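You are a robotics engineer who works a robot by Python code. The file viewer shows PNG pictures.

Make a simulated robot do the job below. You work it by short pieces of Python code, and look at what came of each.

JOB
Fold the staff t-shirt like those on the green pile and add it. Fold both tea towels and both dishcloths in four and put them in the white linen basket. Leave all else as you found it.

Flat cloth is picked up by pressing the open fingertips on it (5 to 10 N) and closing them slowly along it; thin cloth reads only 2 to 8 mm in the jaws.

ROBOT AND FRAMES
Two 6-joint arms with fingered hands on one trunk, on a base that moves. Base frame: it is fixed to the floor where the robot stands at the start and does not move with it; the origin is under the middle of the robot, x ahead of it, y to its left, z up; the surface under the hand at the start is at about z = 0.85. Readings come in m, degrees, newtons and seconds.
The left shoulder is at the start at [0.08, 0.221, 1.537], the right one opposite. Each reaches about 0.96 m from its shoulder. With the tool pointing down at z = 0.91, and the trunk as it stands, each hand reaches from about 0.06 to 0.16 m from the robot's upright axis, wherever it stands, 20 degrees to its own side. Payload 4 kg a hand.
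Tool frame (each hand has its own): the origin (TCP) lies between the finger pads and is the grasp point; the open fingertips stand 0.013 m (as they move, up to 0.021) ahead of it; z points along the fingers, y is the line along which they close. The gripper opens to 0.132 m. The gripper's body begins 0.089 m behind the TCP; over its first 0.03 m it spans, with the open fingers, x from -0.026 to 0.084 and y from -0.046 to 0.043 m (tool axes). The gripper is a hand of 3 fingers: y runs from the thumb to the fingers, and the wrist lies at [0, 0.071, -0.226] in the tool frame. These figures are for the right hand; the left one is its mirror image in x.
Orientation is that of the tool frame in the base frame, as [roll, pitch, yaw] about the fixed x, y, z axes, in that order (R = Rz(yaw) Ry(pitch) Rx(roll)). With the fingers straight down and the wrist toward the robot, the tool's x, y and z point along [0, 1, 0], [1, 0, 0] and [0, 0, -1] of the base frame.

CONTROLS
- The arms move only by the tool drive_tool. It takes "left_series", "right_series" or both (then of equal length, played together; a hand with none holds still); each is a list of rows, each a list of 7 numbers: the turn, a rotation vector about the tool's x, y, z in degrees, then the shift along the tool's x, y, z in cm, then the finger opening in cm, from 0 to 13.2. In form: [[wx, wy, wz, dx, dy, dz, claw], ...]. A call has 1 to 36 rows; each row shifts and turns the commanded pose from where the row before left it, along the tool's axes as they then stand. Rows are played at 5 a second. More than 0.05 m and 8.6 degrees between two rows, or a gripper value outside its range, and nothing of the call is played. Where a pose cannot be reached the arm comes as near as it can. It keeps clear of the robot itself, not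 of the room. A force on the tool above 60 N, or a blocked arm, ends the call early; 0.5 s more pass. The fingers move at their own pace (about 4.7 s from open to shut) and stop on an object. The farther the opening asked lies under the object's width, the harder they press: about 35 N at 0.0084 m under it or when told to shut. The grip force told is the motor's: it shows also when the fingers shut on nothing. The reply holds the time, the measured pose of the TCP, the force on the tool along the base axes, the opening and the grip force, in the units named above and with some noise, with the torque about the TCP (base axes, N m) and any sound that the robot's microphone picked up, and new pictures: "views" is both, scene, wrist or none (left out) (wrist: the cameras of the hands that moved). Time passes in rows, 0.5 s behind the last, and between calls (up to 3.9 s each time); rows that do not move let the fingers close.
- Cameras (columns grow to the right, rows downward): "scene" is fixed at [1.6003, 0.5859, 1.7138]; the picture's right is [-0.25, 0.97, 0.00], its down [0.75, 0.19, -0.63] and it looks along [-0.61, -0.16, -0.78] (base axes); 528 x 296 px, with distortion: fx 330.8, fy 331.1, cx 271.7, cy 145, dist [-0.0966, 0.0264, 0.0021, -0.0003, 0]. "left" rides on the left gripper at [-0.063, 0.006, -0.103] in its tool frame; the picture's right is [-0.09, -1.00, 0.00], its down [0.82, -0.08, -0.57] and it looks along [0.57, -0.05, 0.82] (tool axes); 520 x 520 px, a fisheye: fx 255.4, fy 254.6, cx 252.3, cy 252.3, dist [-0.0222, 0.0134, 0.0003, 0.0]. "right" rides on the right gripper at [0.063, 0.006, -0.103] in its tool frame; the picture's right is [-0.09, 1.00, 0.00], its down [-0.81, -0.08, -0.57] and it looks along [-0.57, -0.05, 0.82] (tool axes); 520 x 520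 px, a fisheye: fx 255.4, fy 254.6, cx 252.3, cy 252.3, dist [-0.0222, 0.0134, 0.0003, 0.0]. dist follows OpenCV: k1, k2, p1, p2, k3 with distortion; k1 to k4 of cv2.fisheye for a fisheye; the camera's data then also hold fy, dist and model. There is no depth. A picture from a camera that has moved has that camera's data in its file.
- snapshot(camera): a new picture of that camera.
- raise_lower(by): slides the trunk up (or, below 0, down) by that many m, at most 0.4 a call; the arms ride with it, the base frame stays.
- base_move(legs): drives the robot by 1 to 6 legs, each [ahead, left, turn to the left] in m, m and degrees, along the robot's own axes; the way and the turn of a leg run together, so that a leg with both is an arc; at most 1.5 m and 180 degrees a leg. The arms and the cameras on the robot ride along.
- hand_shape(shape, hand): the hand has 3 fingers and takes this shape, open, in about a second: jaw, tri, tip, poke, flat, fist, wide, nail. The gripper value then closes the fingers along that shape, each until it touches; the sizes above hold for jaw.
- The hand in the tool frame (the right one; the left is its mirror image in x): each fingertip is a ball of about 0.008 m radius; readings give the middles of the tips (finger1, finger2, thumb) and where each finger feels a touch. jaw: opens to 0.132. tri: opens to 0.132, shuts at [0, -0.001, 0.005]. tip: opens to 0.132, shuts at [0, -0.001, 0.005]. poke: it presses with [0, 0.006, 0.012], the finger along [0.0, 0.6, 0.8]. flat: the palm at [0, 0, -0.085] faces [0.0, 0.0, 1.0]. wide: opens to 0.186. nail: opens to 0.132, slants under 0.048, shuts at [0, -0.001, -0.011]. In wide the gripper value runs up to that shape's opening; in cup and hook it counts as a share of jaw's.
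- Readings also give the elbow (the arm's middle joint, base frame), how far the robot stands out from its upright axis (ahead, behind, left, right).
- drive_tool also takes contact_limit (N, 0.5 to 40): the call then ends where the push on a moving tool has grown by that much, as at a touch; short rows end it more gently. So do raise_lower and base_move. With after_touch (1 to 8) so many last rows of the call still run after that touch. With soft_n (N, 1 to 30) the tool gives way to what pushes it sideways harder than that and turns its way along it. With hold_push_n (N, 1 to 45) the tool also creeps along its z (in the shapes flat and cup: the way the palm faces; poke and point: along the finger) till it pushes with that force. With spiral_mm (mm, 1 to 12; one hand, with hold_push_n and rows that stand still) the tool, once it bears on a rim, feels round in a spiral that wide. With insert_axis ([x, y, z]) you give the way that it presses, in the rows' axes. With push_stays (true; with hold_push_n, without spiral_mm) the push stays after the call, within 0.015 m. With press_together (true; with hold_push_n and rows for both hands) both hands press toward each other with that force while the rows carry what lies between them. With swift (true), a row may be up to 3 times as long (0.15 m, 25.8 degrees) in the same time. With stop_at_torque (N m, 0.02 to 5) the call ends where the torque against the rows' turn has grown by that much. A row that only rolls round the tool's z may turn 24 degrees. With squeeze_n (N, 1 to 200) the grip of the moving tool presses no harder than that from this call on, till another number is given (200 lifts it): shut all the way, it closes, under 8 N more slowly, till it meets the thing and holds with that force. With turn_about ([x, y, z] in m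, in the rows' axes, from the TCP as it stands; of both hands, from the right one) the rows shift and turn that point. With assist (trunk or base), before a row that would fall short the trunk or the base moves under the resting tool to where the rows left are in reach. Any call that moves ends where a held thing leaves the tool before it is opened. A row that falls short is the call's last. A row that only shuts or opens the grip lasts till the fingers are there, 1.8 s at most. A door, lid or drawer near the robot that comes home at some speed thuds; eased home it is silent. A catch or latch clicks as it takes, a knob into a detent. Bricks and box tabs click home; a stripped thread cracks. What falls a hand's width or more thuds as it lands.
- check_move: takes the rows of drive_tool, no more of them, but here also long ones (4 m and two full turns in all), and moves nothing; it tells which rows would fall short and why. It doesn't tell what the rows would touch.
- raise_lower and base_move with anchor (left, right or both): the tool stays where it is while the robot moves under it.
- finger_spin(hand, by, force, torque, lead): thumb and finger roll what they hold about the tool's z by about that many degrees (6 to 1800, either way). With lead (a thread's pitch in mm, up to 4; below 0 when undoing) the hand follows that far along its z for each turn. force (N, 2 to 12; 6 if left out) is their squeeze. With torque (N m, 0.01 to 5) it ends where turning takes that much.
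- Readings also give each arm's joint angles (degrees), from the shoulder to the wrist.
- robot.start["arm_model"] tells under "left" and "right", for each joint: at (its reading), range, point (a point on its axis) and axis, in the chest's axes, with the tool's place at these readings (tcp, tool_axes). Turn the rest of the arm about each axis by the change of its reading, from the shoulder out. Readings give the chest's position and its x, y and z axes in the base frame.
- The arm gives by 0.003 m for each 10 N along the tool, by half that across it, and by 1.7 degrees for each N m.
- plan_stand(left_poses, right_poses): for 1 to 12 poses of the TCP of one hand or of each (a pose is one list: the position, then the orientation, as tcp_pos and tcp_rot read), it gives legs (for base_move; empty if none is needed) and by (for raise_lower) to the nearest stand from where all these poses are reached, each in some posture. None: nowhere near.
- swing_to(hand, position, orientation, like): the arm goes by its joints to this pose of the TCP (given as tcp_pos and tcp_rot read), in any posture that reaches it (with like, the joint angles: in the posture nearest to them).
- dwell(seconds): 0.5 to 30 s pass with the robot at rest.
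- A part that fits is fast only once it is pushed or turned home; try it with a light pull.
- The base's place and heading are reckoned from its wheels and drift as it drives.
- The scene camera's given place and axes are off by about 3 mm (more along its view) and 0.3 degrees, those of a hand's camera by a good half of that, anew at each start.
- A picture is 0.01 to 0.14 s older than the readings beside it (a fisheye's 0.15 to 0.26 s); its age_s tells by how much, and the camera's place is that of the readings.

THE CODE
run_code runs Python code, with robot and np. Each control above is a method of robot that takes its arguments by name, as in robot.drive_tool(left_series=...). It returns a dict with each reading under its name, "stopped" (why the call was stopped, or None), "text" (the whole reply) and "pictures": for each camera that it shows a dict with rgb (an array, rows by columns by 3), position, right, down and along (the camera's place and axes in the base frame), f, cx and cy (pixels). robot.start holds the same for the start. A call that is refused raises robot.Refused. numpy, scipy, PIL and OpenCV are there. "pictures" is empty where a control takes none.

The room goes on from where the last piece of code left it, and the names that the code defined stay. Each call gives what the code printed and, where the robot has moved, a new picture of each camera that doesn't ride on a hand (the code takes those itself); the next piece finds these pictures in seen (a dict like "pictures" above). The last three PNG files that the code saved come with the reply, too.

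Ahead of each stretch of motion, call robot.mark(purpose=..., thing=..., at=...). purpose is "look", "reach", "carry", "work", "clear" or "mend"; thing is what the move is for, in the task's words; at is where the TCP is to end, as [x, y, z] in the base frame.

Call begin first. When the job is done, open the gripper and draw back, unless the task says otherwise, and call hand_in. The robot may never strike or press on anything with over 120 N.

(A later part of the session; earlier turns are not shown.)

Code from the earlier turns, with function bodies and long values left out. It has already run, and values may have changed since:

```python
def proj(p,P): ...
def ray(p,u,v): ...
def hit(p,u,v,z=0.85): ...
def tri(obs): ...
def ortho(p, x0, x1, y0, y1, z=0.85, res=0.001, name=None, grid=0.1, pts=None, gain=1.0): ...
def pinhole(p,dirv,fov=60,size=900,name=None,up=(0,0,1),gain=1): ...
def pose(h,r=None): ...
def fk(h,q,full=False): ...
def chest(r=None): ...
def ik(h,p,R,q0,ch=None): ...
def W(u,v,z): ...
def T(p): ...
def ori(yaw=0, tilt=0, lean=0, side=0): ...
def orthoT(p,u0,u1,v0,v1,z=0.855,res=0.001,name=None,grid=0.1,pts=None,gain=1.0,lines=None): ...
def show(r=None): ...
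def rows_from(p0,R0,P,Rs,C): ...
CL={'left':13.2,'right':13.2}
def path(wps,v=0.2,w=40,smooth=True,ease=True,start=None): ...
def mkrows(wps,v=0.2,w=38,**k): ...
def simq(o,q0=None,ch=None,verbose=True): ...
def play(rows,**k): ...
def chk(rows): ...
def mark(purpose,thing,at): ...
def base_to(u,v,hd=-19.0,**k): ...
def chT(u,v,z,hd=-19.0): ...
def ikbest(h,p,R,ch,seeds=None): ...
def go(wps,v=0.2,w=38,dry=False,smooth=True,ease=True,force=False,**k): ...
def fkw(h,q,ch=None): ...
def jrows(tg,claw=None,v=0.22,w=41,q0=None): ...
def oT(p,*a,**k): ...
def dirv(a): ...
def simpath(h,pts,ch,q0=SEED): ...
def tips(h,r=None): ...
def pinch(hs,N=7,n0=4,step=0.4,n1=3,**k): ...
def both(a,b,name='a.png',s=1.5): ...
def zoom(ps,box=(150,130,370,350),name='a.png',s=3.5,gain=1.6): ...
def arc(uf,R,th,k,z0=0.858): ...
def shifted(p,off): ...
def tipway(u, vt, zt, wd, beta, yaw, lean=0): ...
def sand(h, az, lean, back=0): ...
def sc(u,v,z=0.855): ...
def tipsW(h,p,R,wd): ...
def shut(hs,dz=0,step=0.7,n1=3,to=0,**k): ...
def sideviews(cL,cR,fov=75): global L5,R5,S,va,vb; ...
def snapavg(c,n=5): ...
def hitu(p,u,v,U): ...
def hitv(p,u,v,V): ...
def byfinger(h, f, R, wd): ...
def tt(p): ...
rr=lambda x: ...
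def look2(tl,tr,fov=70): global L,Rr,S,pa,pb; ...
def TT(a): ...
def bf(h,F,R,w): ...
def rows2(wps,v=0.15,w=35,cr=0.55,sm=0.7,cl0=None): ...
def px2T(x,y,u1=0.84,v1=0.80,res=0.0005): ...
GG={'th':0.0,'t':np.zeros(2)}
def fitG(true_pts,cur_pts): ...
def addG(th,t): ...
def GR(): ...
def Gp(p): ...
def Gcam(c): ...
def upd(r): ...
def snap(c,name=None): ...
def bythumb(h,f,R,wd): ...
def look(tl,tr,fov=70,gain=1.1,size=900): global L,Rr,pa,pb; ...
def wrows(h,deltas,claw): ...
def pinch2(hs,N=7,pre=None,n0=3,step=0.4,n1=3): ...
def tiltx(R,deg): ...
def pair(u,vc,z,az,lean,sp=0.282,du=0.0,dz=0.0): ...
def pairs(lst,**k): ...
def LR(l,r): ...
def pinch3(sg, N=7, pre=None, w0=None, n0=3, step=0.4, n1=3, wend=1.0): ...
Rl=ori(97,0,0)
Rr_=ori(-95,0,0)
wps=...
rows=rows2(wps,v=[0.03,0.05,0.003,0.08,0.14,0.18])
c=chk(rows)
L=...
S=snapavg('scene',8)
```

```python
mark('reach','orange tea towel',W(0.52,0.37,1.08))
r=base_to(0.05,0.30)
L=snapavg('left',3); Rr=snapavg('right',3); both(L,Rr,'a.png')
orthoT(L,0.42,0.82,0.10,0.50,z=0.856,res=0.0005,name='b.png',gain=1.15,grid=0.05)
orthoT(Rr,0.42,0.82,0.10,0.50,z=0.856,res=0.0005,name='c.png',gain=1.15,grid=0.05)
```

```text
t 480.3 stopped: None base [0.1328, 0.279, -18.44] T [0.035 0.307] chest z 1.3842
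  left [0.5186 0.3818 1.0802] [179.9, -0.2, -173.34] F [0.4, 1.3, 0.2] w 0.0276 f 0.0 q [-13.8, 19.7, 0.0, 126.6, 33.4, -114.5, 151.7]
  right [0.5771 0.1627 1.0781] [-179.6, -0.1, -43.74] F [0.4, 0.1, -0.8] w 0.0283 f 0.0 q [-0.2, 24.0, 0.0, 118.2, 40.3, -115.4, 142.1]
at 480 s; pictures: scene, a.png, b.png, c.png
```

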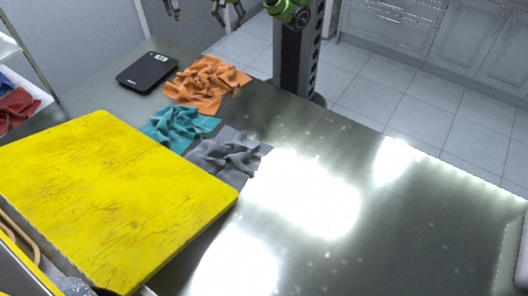

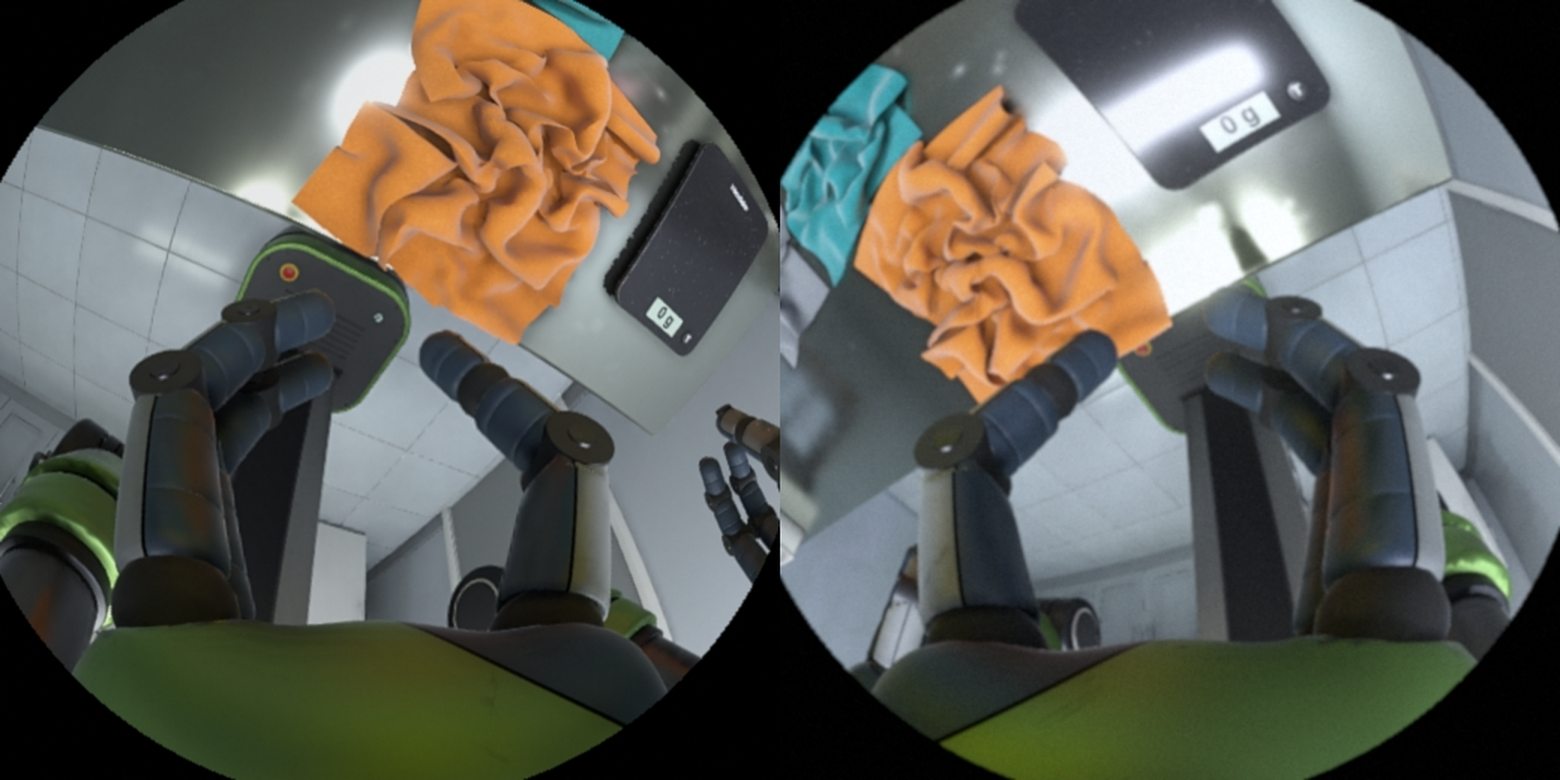

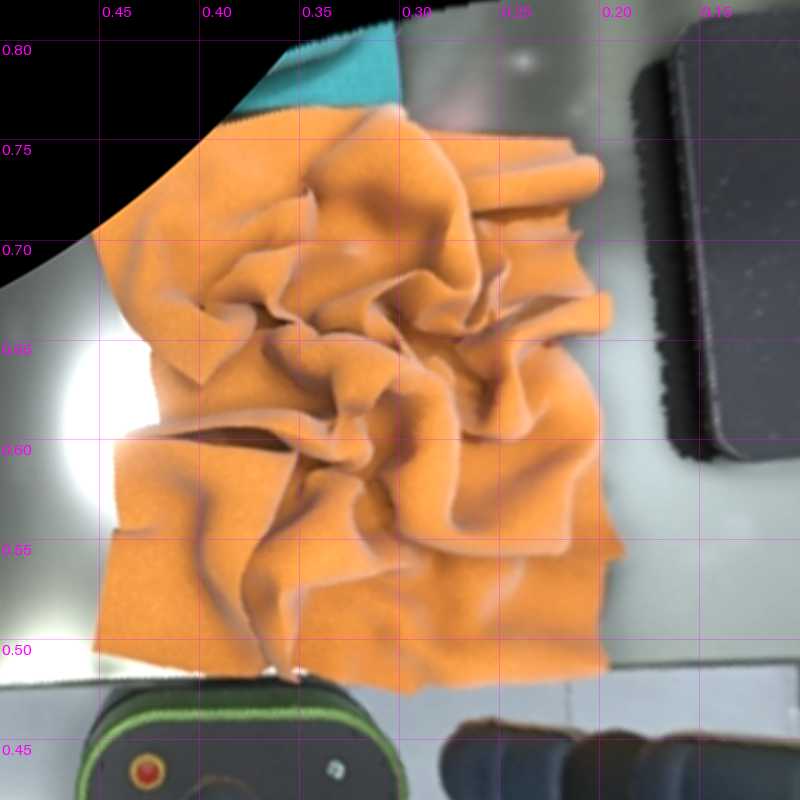

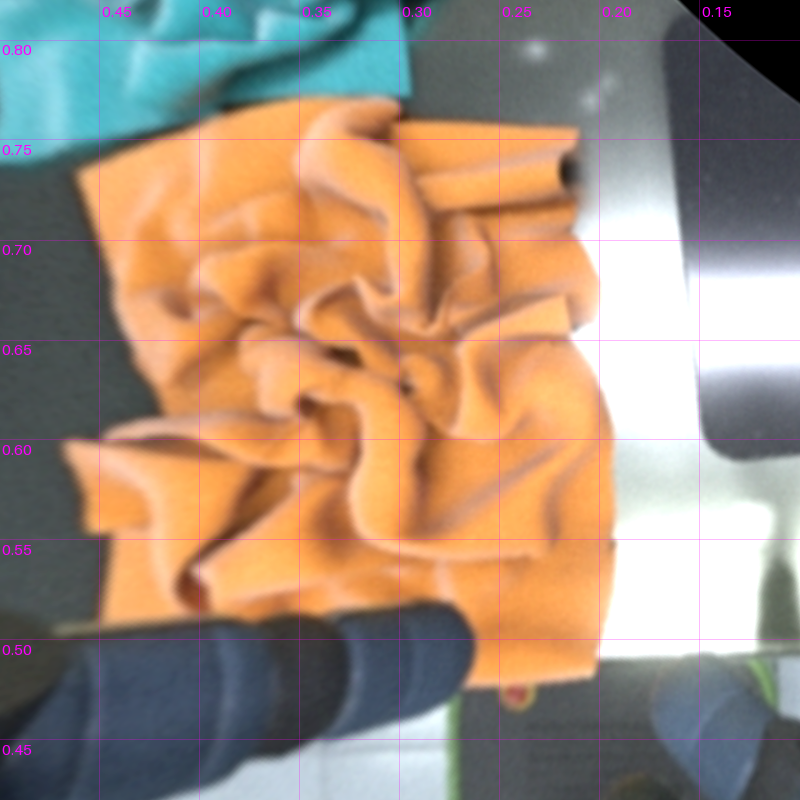

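```python
print(GG)
S=snapavg('scene',8)
orthoT(S,0.42,0.82,0.10,0.50,z=0.852,res=0.0005,name='a.png',gain=1.15,grid=0.05)
orthoT(L,0.42,0.82,0.10,0.50,z=0.852,res=0.0005,name='b.png',gain=1.0,grid=0.05)
orthoT(Rr,0.42,0.82,0.10,0.50,z=0.852,res=0.0005,name='c.png',gain=1.0,grid=0.05)
```

```text
{'th': np.float64(-0.04254905801649543), 't': array([-0.05159539,  0.00643645])}
at 480 s; pictures: a.png, b.png, c.png
```

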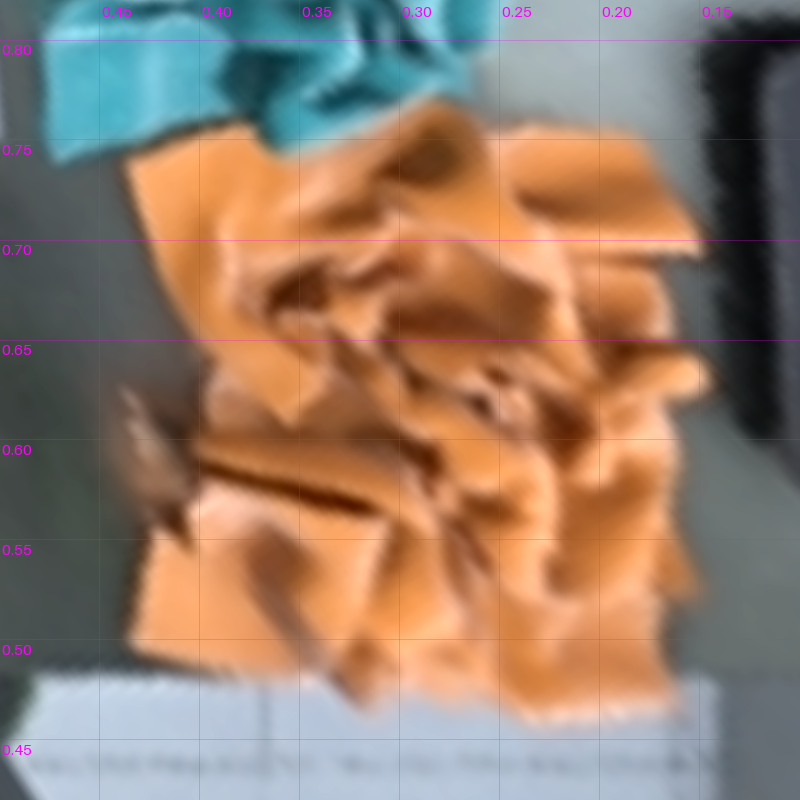

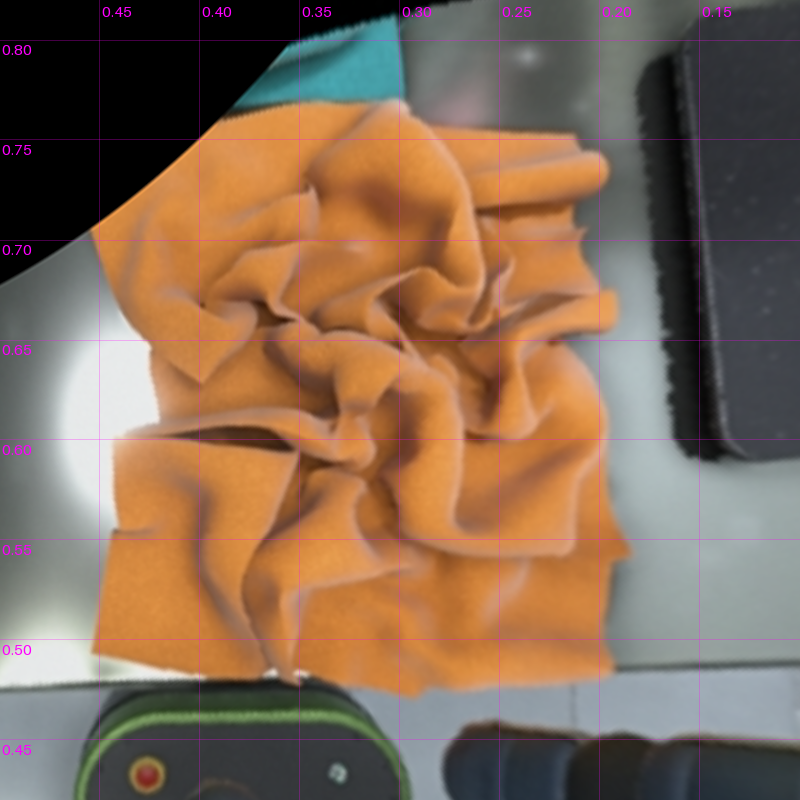

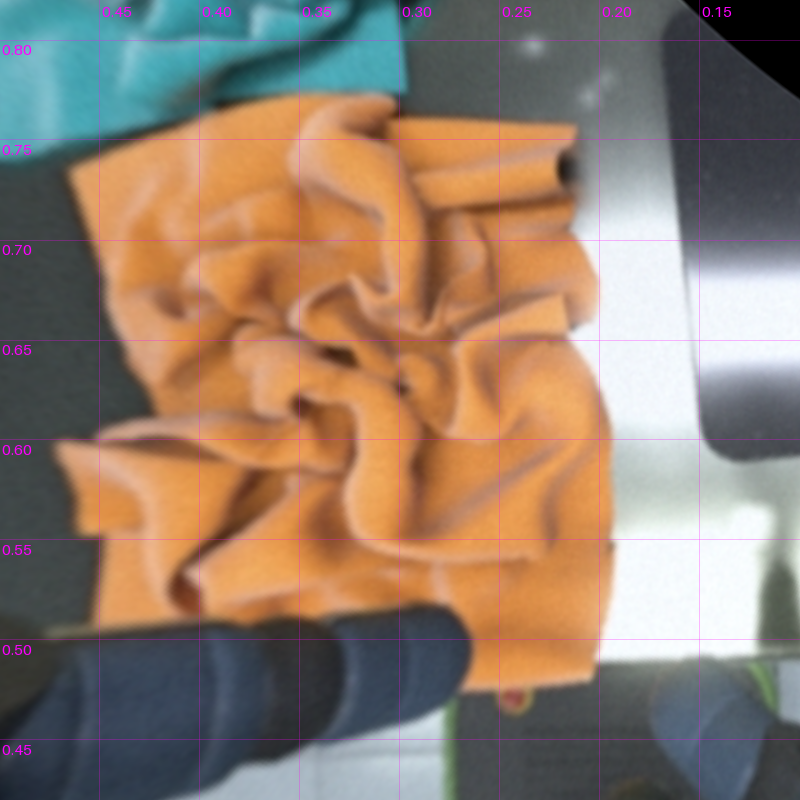

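```python
th,t=fitG([(0.497,0.435),(0.739,0.436),(0.753,0.181),(0.480,0.480),(0.480,0.131)],[(0.4935,0.4535),(0.734,0.465),(0.755,0.212),(0.4755,0.5),(0.4885,0.15)])
addG(th,t); show()
L=snapavg('left',3); Rr=snapavg('right',3)
i1=orthoT(L,0.45,0.62,0.32,0.47,z=0.853,res=0.00025,name='b.png',gain=1.15,grid=0.02)
i2=orthoT(Rr,0.45,0.62,0.14,0.29,z=0.855,res=0.00025,name='c.png',gain=1.0,grid=0.02)
i3=orthoT(L,0.45,0.62,0.14,0.29,z=0.855,res=0.00025,name='a.png',gain=1.15,grid=0.02)
```

```text
th -2.1270199291862557 res [[0.2, -1.7], [-0.5, 0.2], [-2.3, 2.3], [1.5, 0.1], [1.1, -1.0]]
t 480.3 stopped: None base [0.1309, 0.2766, -20.56] T [0.034 0.304] chest z 1.3842000000000003
  left [0.5201 0.3609 1.0802] [179.9, -0.2, -175.46] F [0.4, 1.3, 0.2] w 0.0276 f 0.0 q [-13.8, 19.7, 0.0, 126.6, 33.4, -114.5, 151.7]
  right [0.5705 0.1398 1.0781] [-179.6, -0.1, -45.86] F [0.4, 0.1, -0.8] w 0.0283 f 0.0 q [-0.2, 24.0, 0.0, 118.2, 40.3, -115.4, 142.1]
at 480 s; pictures: b.png, c.png, a.png
```

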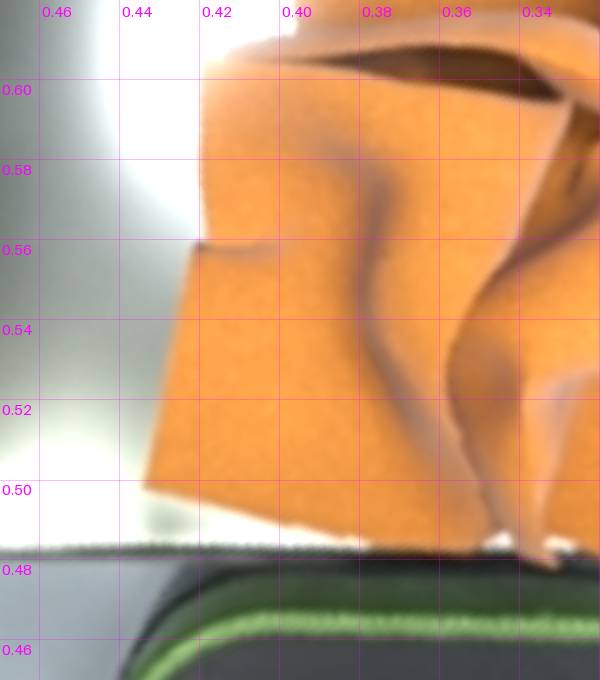

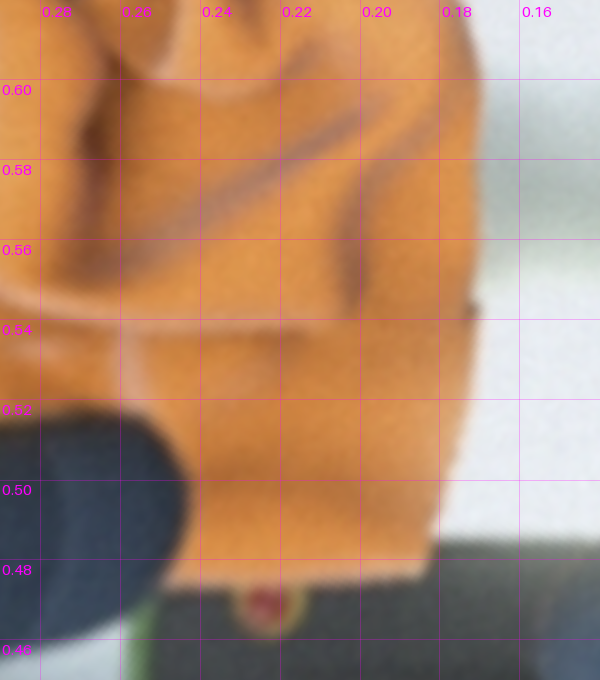

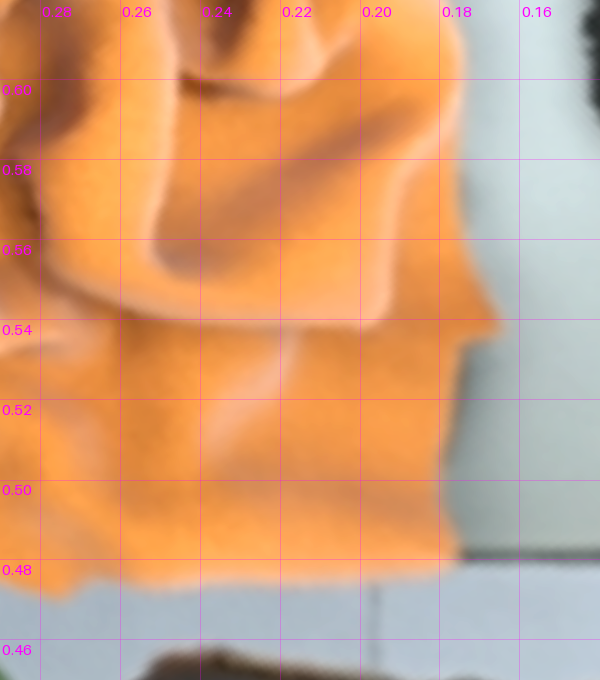

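```python
mark('reach','orange tea towel',W(0.44,0.16,0.91))
RL=ori(135); 
wps={'left':[byfinger('left',(0.512,0.410,0.915),RL,2.8)],'right':[(W(0.425,0.145,0.91),ori(-145),2.8)]}
rows=rows2(wps,v=0.18); c=chk(rows)
if 'fall short' not in c['text']:
    r=play(rows); show(r)
    look((0.52,0.40,0.853),(0.485,0.19,0.86),fov=55,gain=1.1)
    both(L,Rr,'c.png')
```

```text
every row is in reach
left fingertips at the last pose, as now bent (base frame): [[0.672, 0.268, 0.914], [0.651, 0.256, 0.914], [0.685, 0.223, 0.915]]
right fingertips at the last pose, as now bent (base frame): [[0.495, 0.008, 0.905], [0.486, 0.031, 0.905], [0.533, 0.035, 0.906]]
t 483.1 stopped: None base [0.1309, 0.2765, -20.56] T [0.034 0.304] chest z 1.3842000000000003
  left [0.5274 0.3929 0.9199] [179.8, -0.1, -154.06] F [0.7, 1.6, 0.0] w 0.0276 f 0.1 q [-11.6, 1.9, 0.0, 117.7, 20.0, -84.6, 152.5]
  right [0.4248 0.1446 0.91  ] [-179.9, 0.0, -74.06] F [0.1, -0.4, -0.2] w 0.0283 f 0.1 q [-5.8, -15.4, 0.0, 132.8, 19.4, -81.8, 152.6]
   ["left joints allow a turn about the tool's z of: [60.0, -20.0]", "right joints allow a turn about the tool's z of: [10.0, -60.0]"]
at 483 s; pictures: scene, a.png, b.png, c.png
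```

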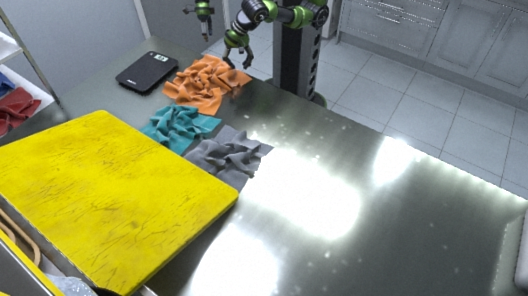

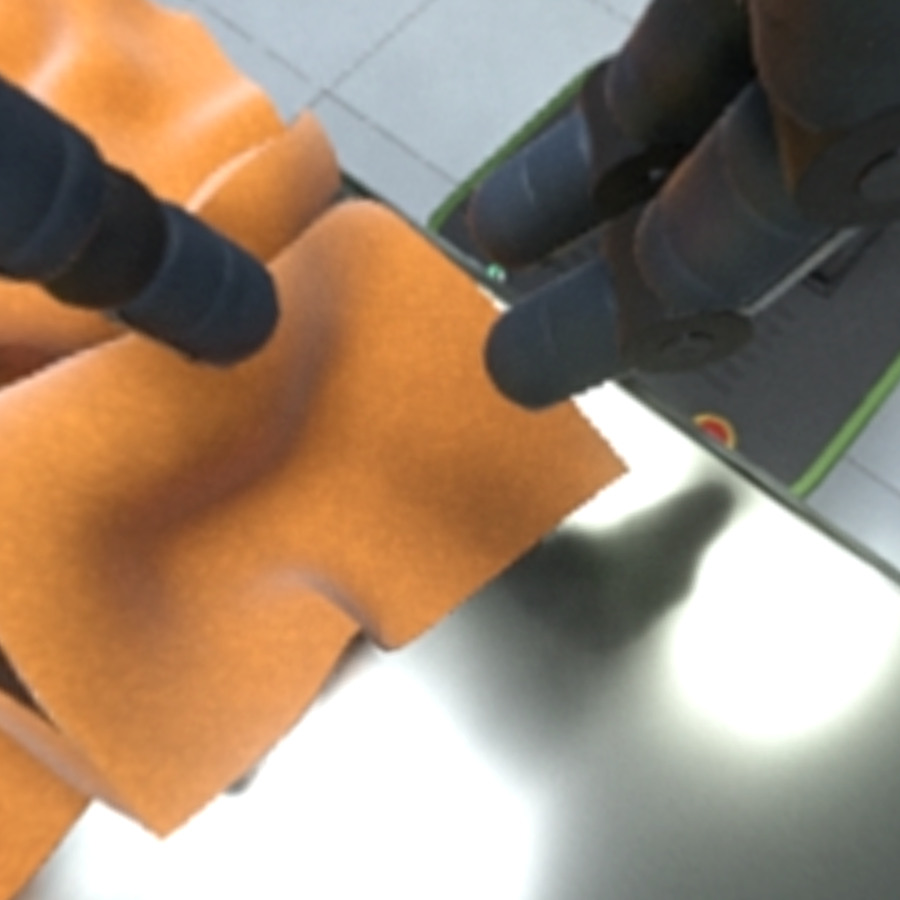

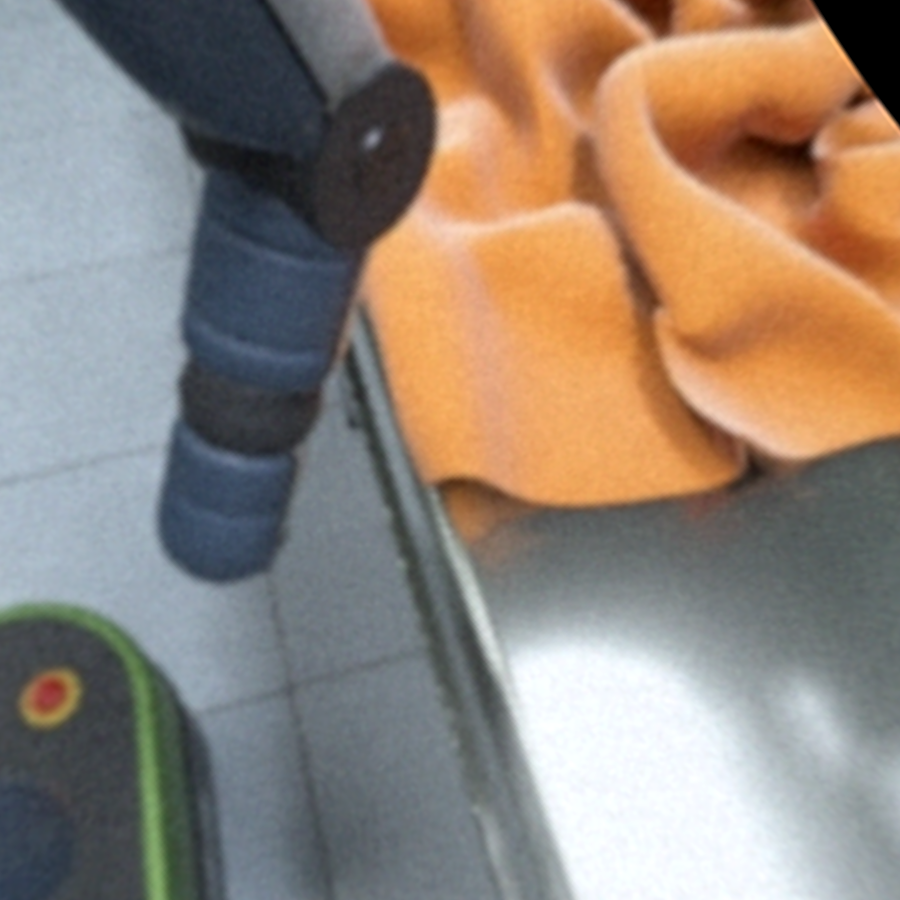

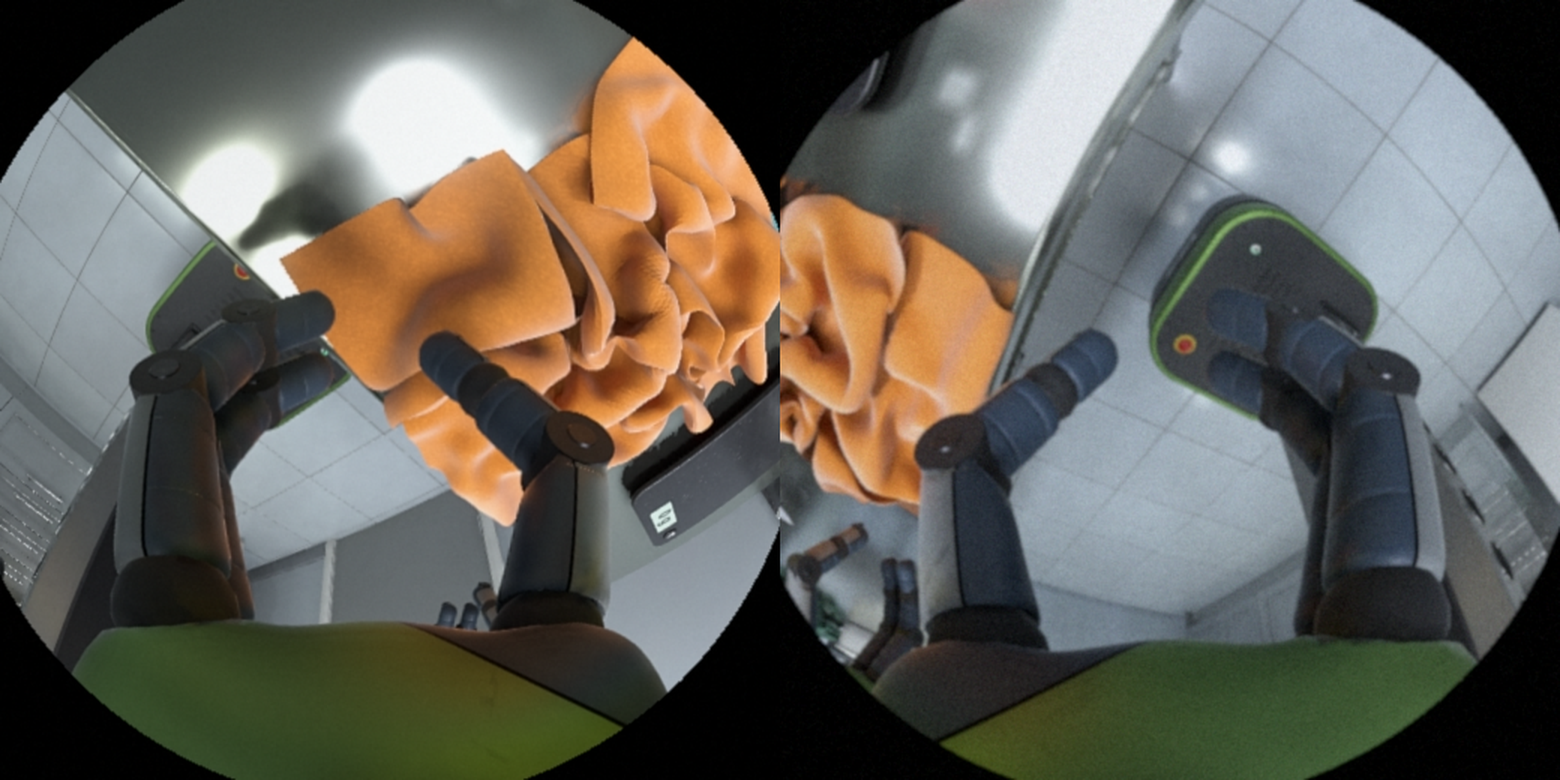

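```python
RR=ori(-143)
tl=byfinger('left',(0.5125,0.410,0.8585),RL,2.8); tr=byfinger('right',(0.496,0.1995,0.8585),RR,2.8)
pl=[T(x) for x in tipsW('left',*tl)]; pr=[T(x) for x in tipsW('right',*tr)]
print(np.round(pl,3),np.round(pr,3))
orthoT(L,0.45,0.62,0.32,0.47,z=0.853,res=0.00025,name='a.png',gain=1.15,grid=0.02,pts=pl)
orthoT(Rr,0.45,0.62,0.14,0.29,z=0.855,res=0.00025,name='b.png',gain=1.0,grid=0.02,pts=pr)
```

```text
[[0.521 0.418 0.858]
 [0.504 0.402 0.858]
 [0.544 0.378 0.859]] [[0.503 0.19  0.858]
 [0.489 0.209 0.858]
 [0.532 0.227 0.859]]
at 483 s; pictures: a.png, b.png
```

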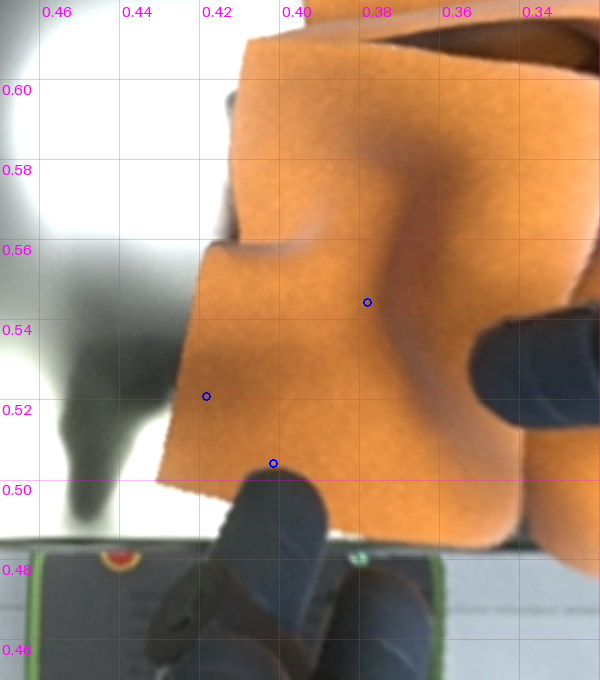

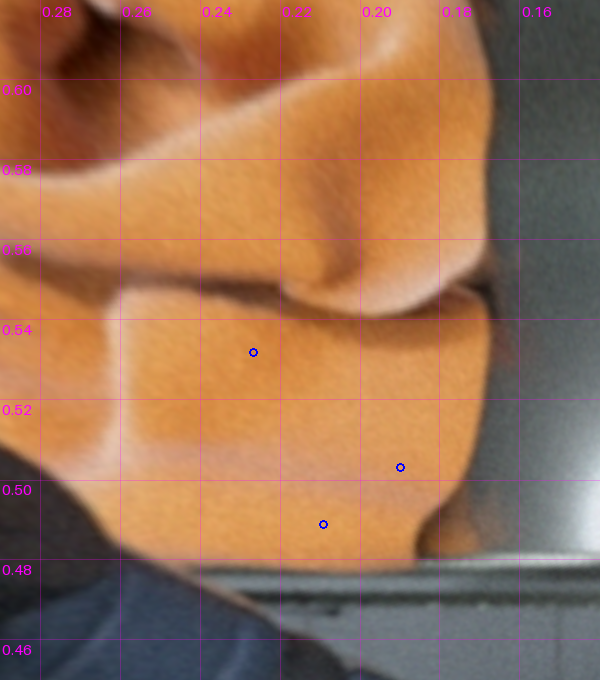

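```python
tl=byfinger('left',(0.5125,0.407,0.868),RL,2.8); tr=byfinger('right',(0.496,0.196,0.869),RR,2.8)
mark('reach','orange tea towel',tr[0])
wps={'left':[byfinger('left',(0.5125,0.408,0.895),RL,2.8),tl],'right':[byfinger('right',(0.493,0.193,0.897),RR,2.8),tr]}
rows=rows2(wps,v=[0.15,0.07]); c=chk(rows)
if 'fall short' not in c['text']:
    r=play(rows); show(r); print(np.round(tips('left'),3),np.round(tips('right'),3))
    r=pinch3({'left':0,'right':0},N=7)
    look((0.527,0.39,0.86),(0.513,0.21,0.86),fov=55,gain=1.2)
```

```text
every row is in reach
left fingertips at the last pose, as now bent (base frame): [[0.673, 0.266, 0.867], [0.652, 0.254, 0.867], [0.685, 0.221, 0.868]]
right fingertips at the last pose, as now bent (base frame): [[0.598, 0.049, 0.868], [0.589, 0.071, 0.868], [0.635, 0.077, 0.869]]
t 484.9 stopped: None base [0.1309, 0.2765, -20.56] T [0.034 0.304] chest z 1.3842000000000003
  left [0.5284 0.3907 0.8724] [-179.7, 0.1, -154.06] F [1.0, 1.1, 0.1] w 0.0276 f 0.0 q [-11.9, -0.7, 0.0, 112.2, 20.3, -76.3, 149.8]
  right [0.5134 0.2094 0.8732] [-180.0, 0.1, -72.06] F [-0.2, -0.1, -0.2] w 0.0283 f 0.1 q [-14.8, -2.0, 0.0, 113.7, 15.7, -74.7, 157.1]
   ["left joints allow a turn about the tool's z of: [70.0, -20.0]", "right joints allow a turn about the tool's z of: [10.0, -70.0]"]
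[[0.521 0.415 0.868]
 [0.504 0.398 0.868]
 [0.544 0.375 0.869]] [[0.503 0.186 0.868]
 [0.488 0.206 0.868]
 [0.533 0.223 0.869]]
t 490.1 stopped: None base [0.131, 0.2765, -20.56] T [0.034 0.304] chest z 1.3842000000000003
  left [0.5282 0.3905 0.8631] [-179.5, 0.2, -154.06] F [1.2, 0.6, 5.6] w 0.0048 f 34.7 q [-11.9, -1.1, 0.0, 110.8, 20.6, -74.6, 149.1]
  right [0.5134 0.209  0.8617] [-179.8, 0.1, -72.06] F [-1.7, -0.3, 8.3] w 0.0043 f 34.9 q [-14.6, -2.4, 0.0, 112.0, 16.0, -72.6, 156.4]
   ['left_mean force: [0.73, 1.03, 5.66]', 'right_mean force: [-0.41, -0.32, 5.41]', "left joints allow a turn about the tool's z of: [70.0, -20.0]", "right joints allow a turn about the tool's z of: [10.0, -80.0]"]
at 490 s; pictures: scene, a.png, b.png
```

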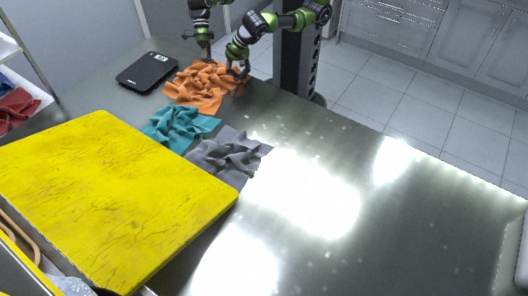

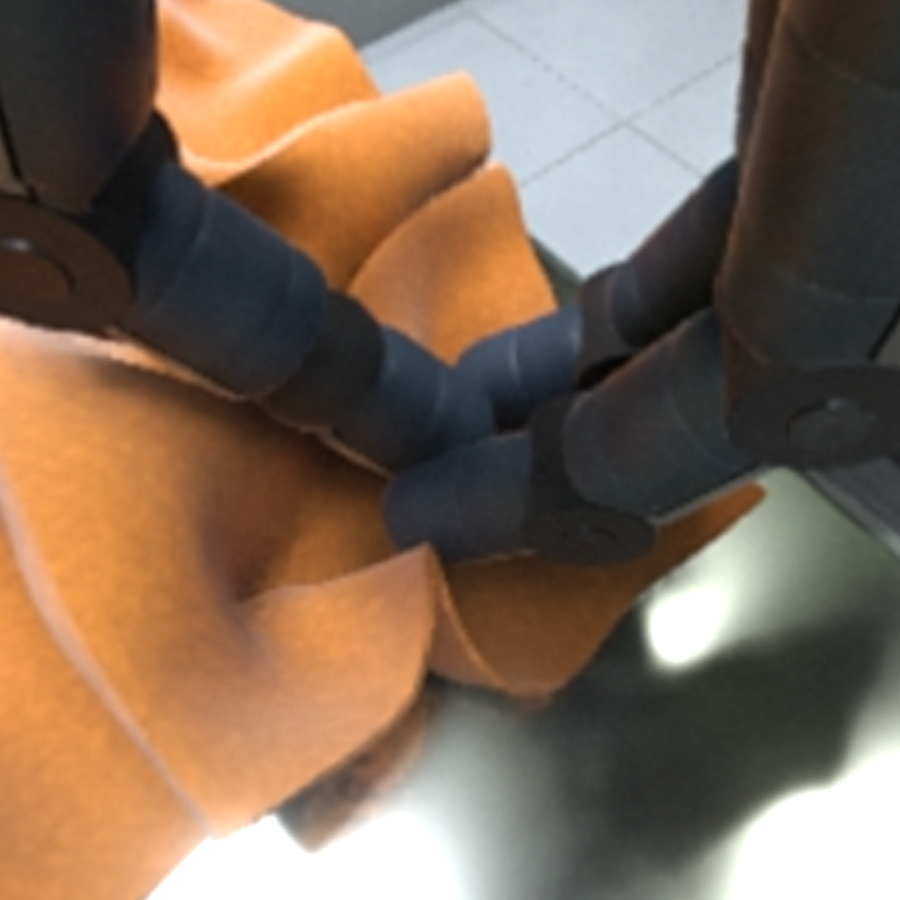

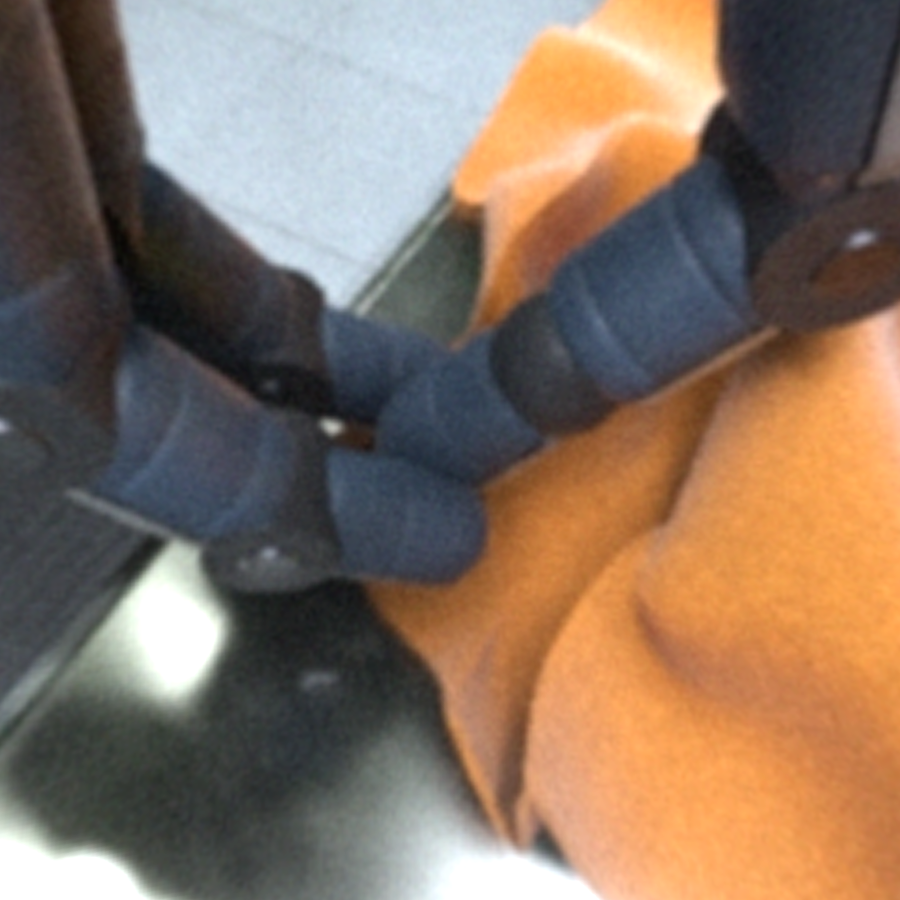

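```python
mark('work','orange tea towel',W(0.55,0.40,0.93))
wps={'left':[(W(0.529,0.391,0.885),RL,0),(W(0.545,0.405,0.935),ori(135),0)],'right':[(W(0.514,0.21,0.884),RR,0),(W(0.54,0.205,0.935),ori(-140),0)]}
rows=rows2(wps,v=[0.06,0.10]); r=play(rows); show(r)
look((0.545,0.405,0.92),(0.54,0.205,0.92),fov=70,gain=1.2)
```

```text
t 491.4 stopped: stopped in row 4 (left hand): the held thing left the tool; the commanded pose is now the measured one base [0.131, 0.2765, -20.56] T [0.034 0.304] chest z 1.3841000000000003
  left [0.5348 0.3964 0.8974] [179.9, -0.3, -154.06] F [0.6, 1.3, -0.2] w 0.0 f 19.0 q [-10.8, 1.5, 0.0, 114.2, 20.7, -81.1, 150.5]
  right [0.5226 0.2087 0.8969] [179.9, 0.1, -70.96] F [-0.3, 0.2, -0.5] w 0.0 f 3.8 q [-14.2, 0.5, 0.0, 115.1, 16.4, -79.0, 156.8]
   ["left joints allow a turn about the tool's z of: [60.0, -20.0]", "right joints allow a turn about the tool's z of: [10.0, -70.0]"]
at 492 s; pictures: scene, a.png, b.png
```

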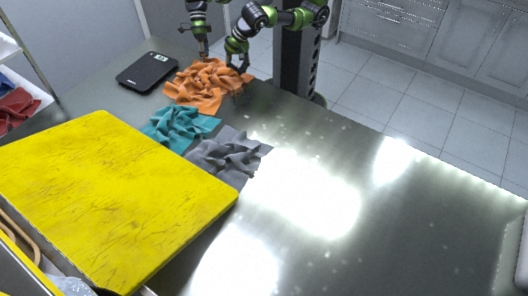

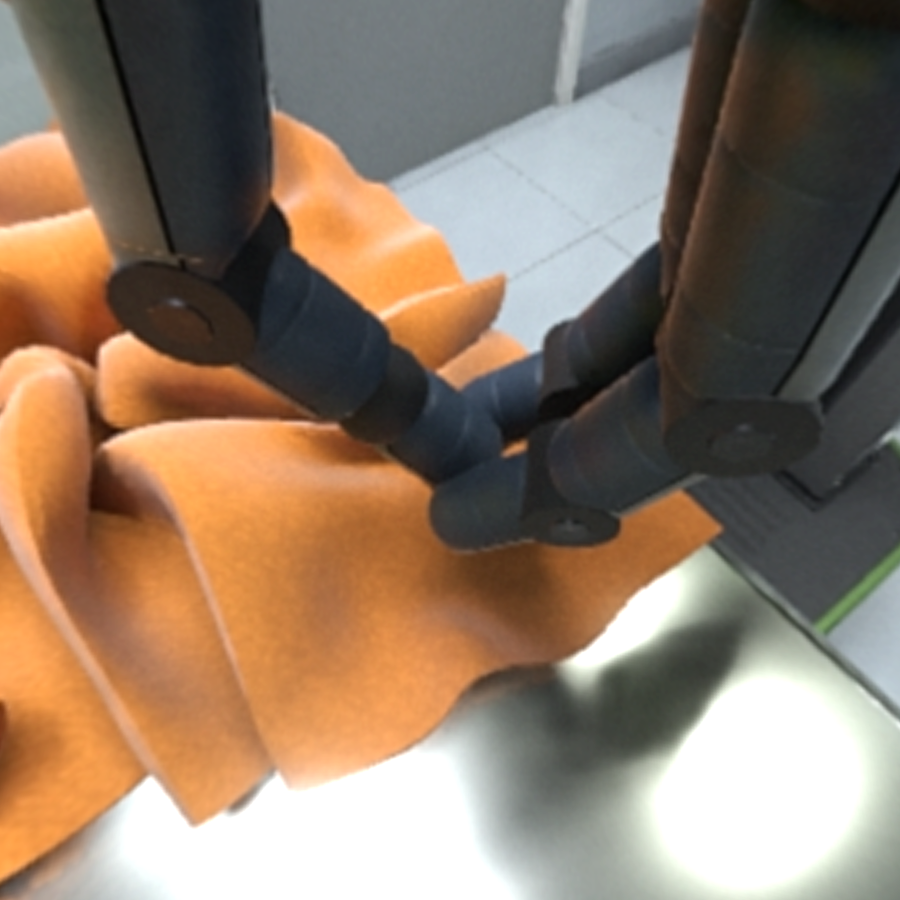

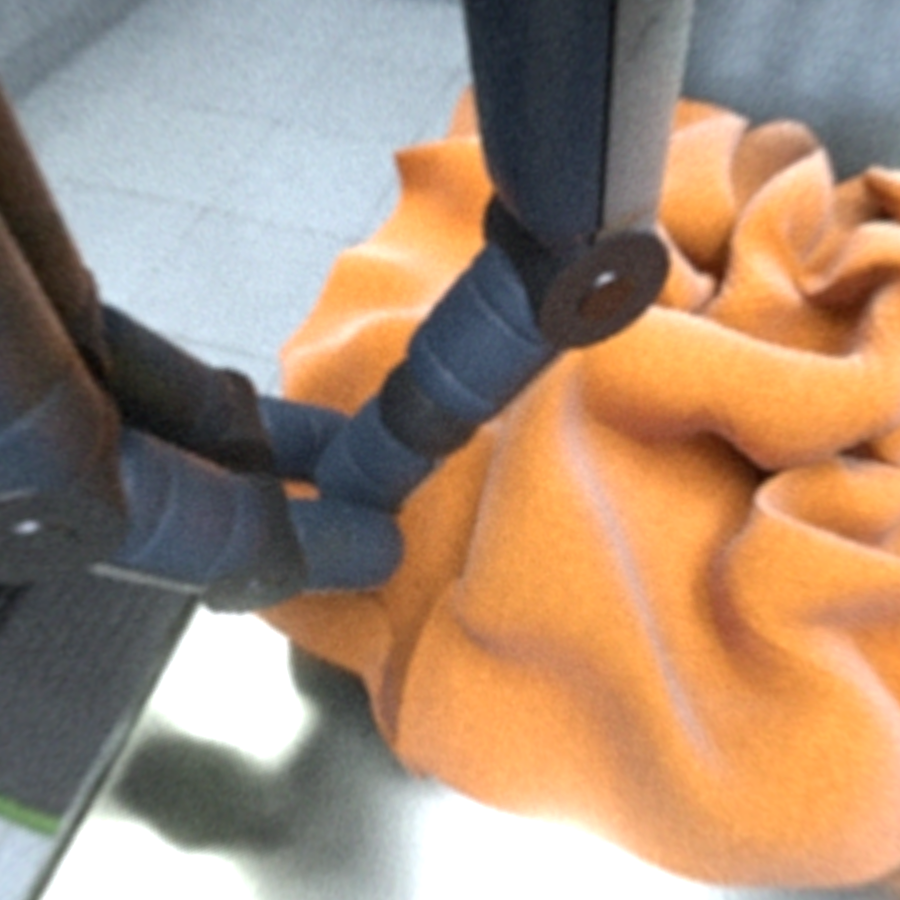

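```python
S=snapavg('scene',6)
orthoT(L,0.45,0.64,0.30,0.47,z=0.854,res=0.00025,name='a.png',gain=1.15,grid=0.02)
orthoT(Rr,0.45,0.64,0.14,0.31,z=0.855,res=0.00025,name='b.png',gain=1.0,grid=0.02)
orthoT(S,0.42,0.82,0.10,0.50,z=0.852,res=0.0005,name='c.png',gain=1.15,grid=0.05)
```

```text
at 492 s; pictures: a.png, b.png, c.png
```

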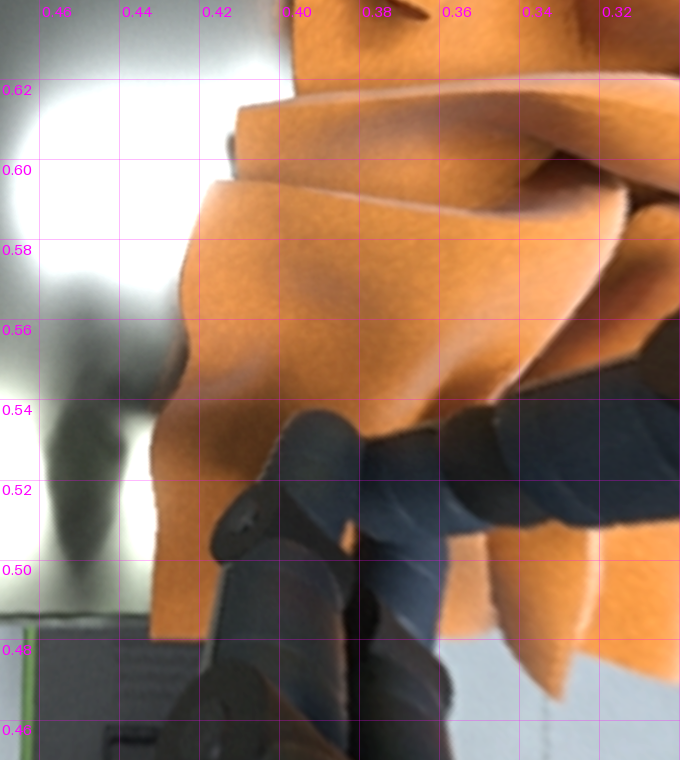

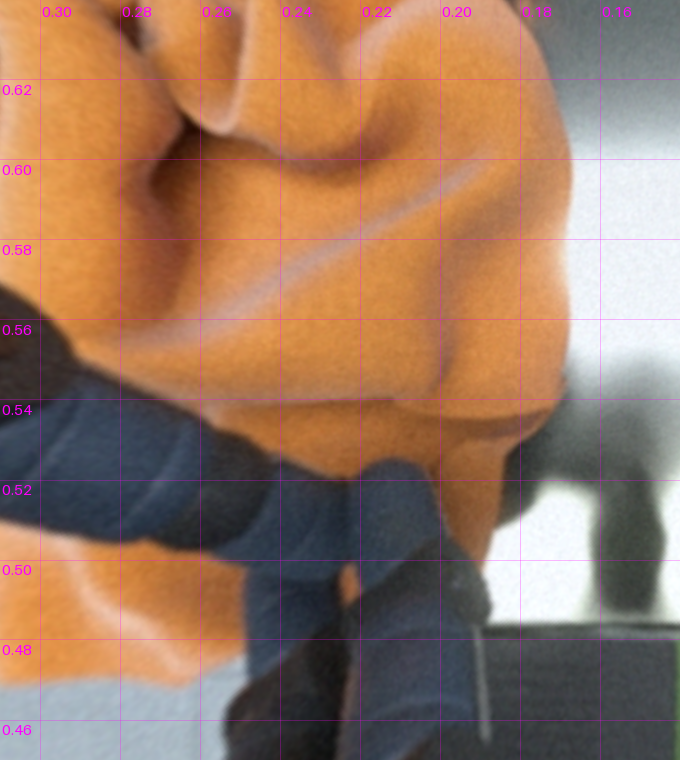

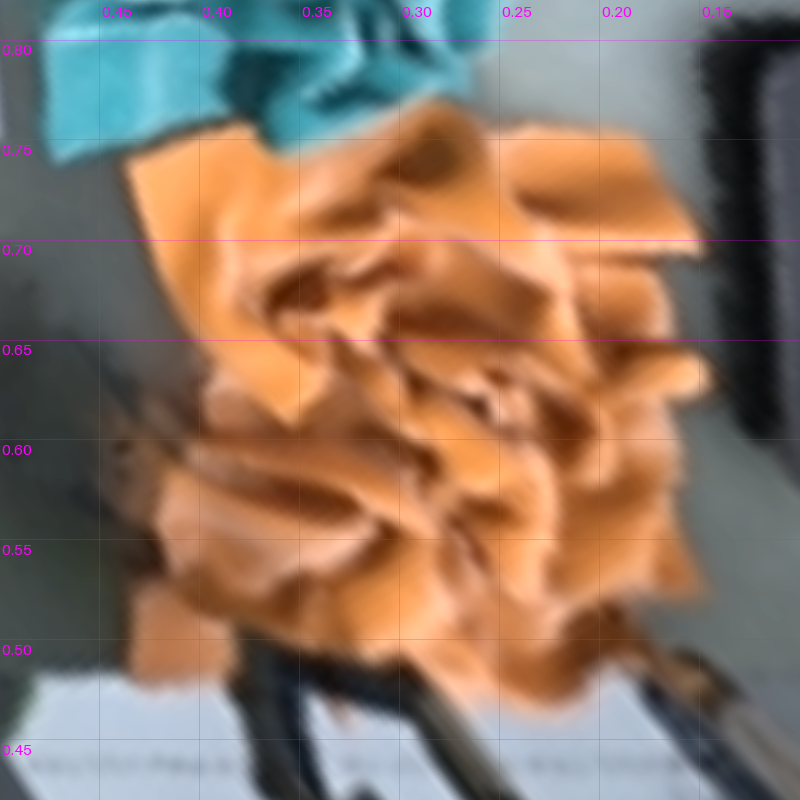

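```python
mark('mend','orange tea towel',W(0.52,0.39,0.89))
CL['left']=0;CL['right']=0
wps={'left':[byfinger('left',(0.500,0.412,0.893),RL,4.6)],'right':[byfinger('right',(0.498,0.203,0.893),ori(-135),4.6)]}
rows=rows2(wps,v=0.1); r=play(rows); show(r)
L=snap('left'); Rr=snap('right')
RR=ori(-135)
tl=byfinger('left',(0.500,0.412,0.8585),RL,4.6); tr=byfinger('right',(0.498,0.203,0.8585),RR,4.6)
pl=[T(x) for x in tipsW('left',*tl)]; pr=[T(x) for x in tipsW('right',*tr)]
orthoT(L,0.45,0.62,0.30,0.47,z=0.854,res=0.00025,name='a.png',gain=1.15,grid=0.02,pts=pl)
orthoT(Rr,0.45,0.62,0.14,0.31,z=0.855,res=0.00025,name='b.png',gain=1.0,grid=0.02,pts=pr)
both(L,Rr,'c.png')
```

```text
t 494.4 stopped: None base [0.1309, 0.2765, -20.56] T [0.034 0.304] chest z 1.3842000000000003
  left [0.5214 0.3897 0.898 ] [179.9, -0.2, -154.06] F [1.1, 1.0, -0.3] w 0.0456 f 0.1 q [-12.3, -0.2, 0.0, 116.1, 19.8, -80.9, 151.9]
  right [0.5199 0.2253 0.8982] [180.0, 0.2, -63.96] F [-0.2, -0.4, -0.3] w 0.0446 f 0.0 q [-15.6, 1.4, 0.0, 114.3, 19.7, -80.6, 151.9]
   ["left joints allow a turn about the tool's z of: [60.0, -10.0]", "right joints allow a turn about the tool's z of: [20.0, -60.0]"]
at 494 s; pictures: scene, a.png, b.png, c.png
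```

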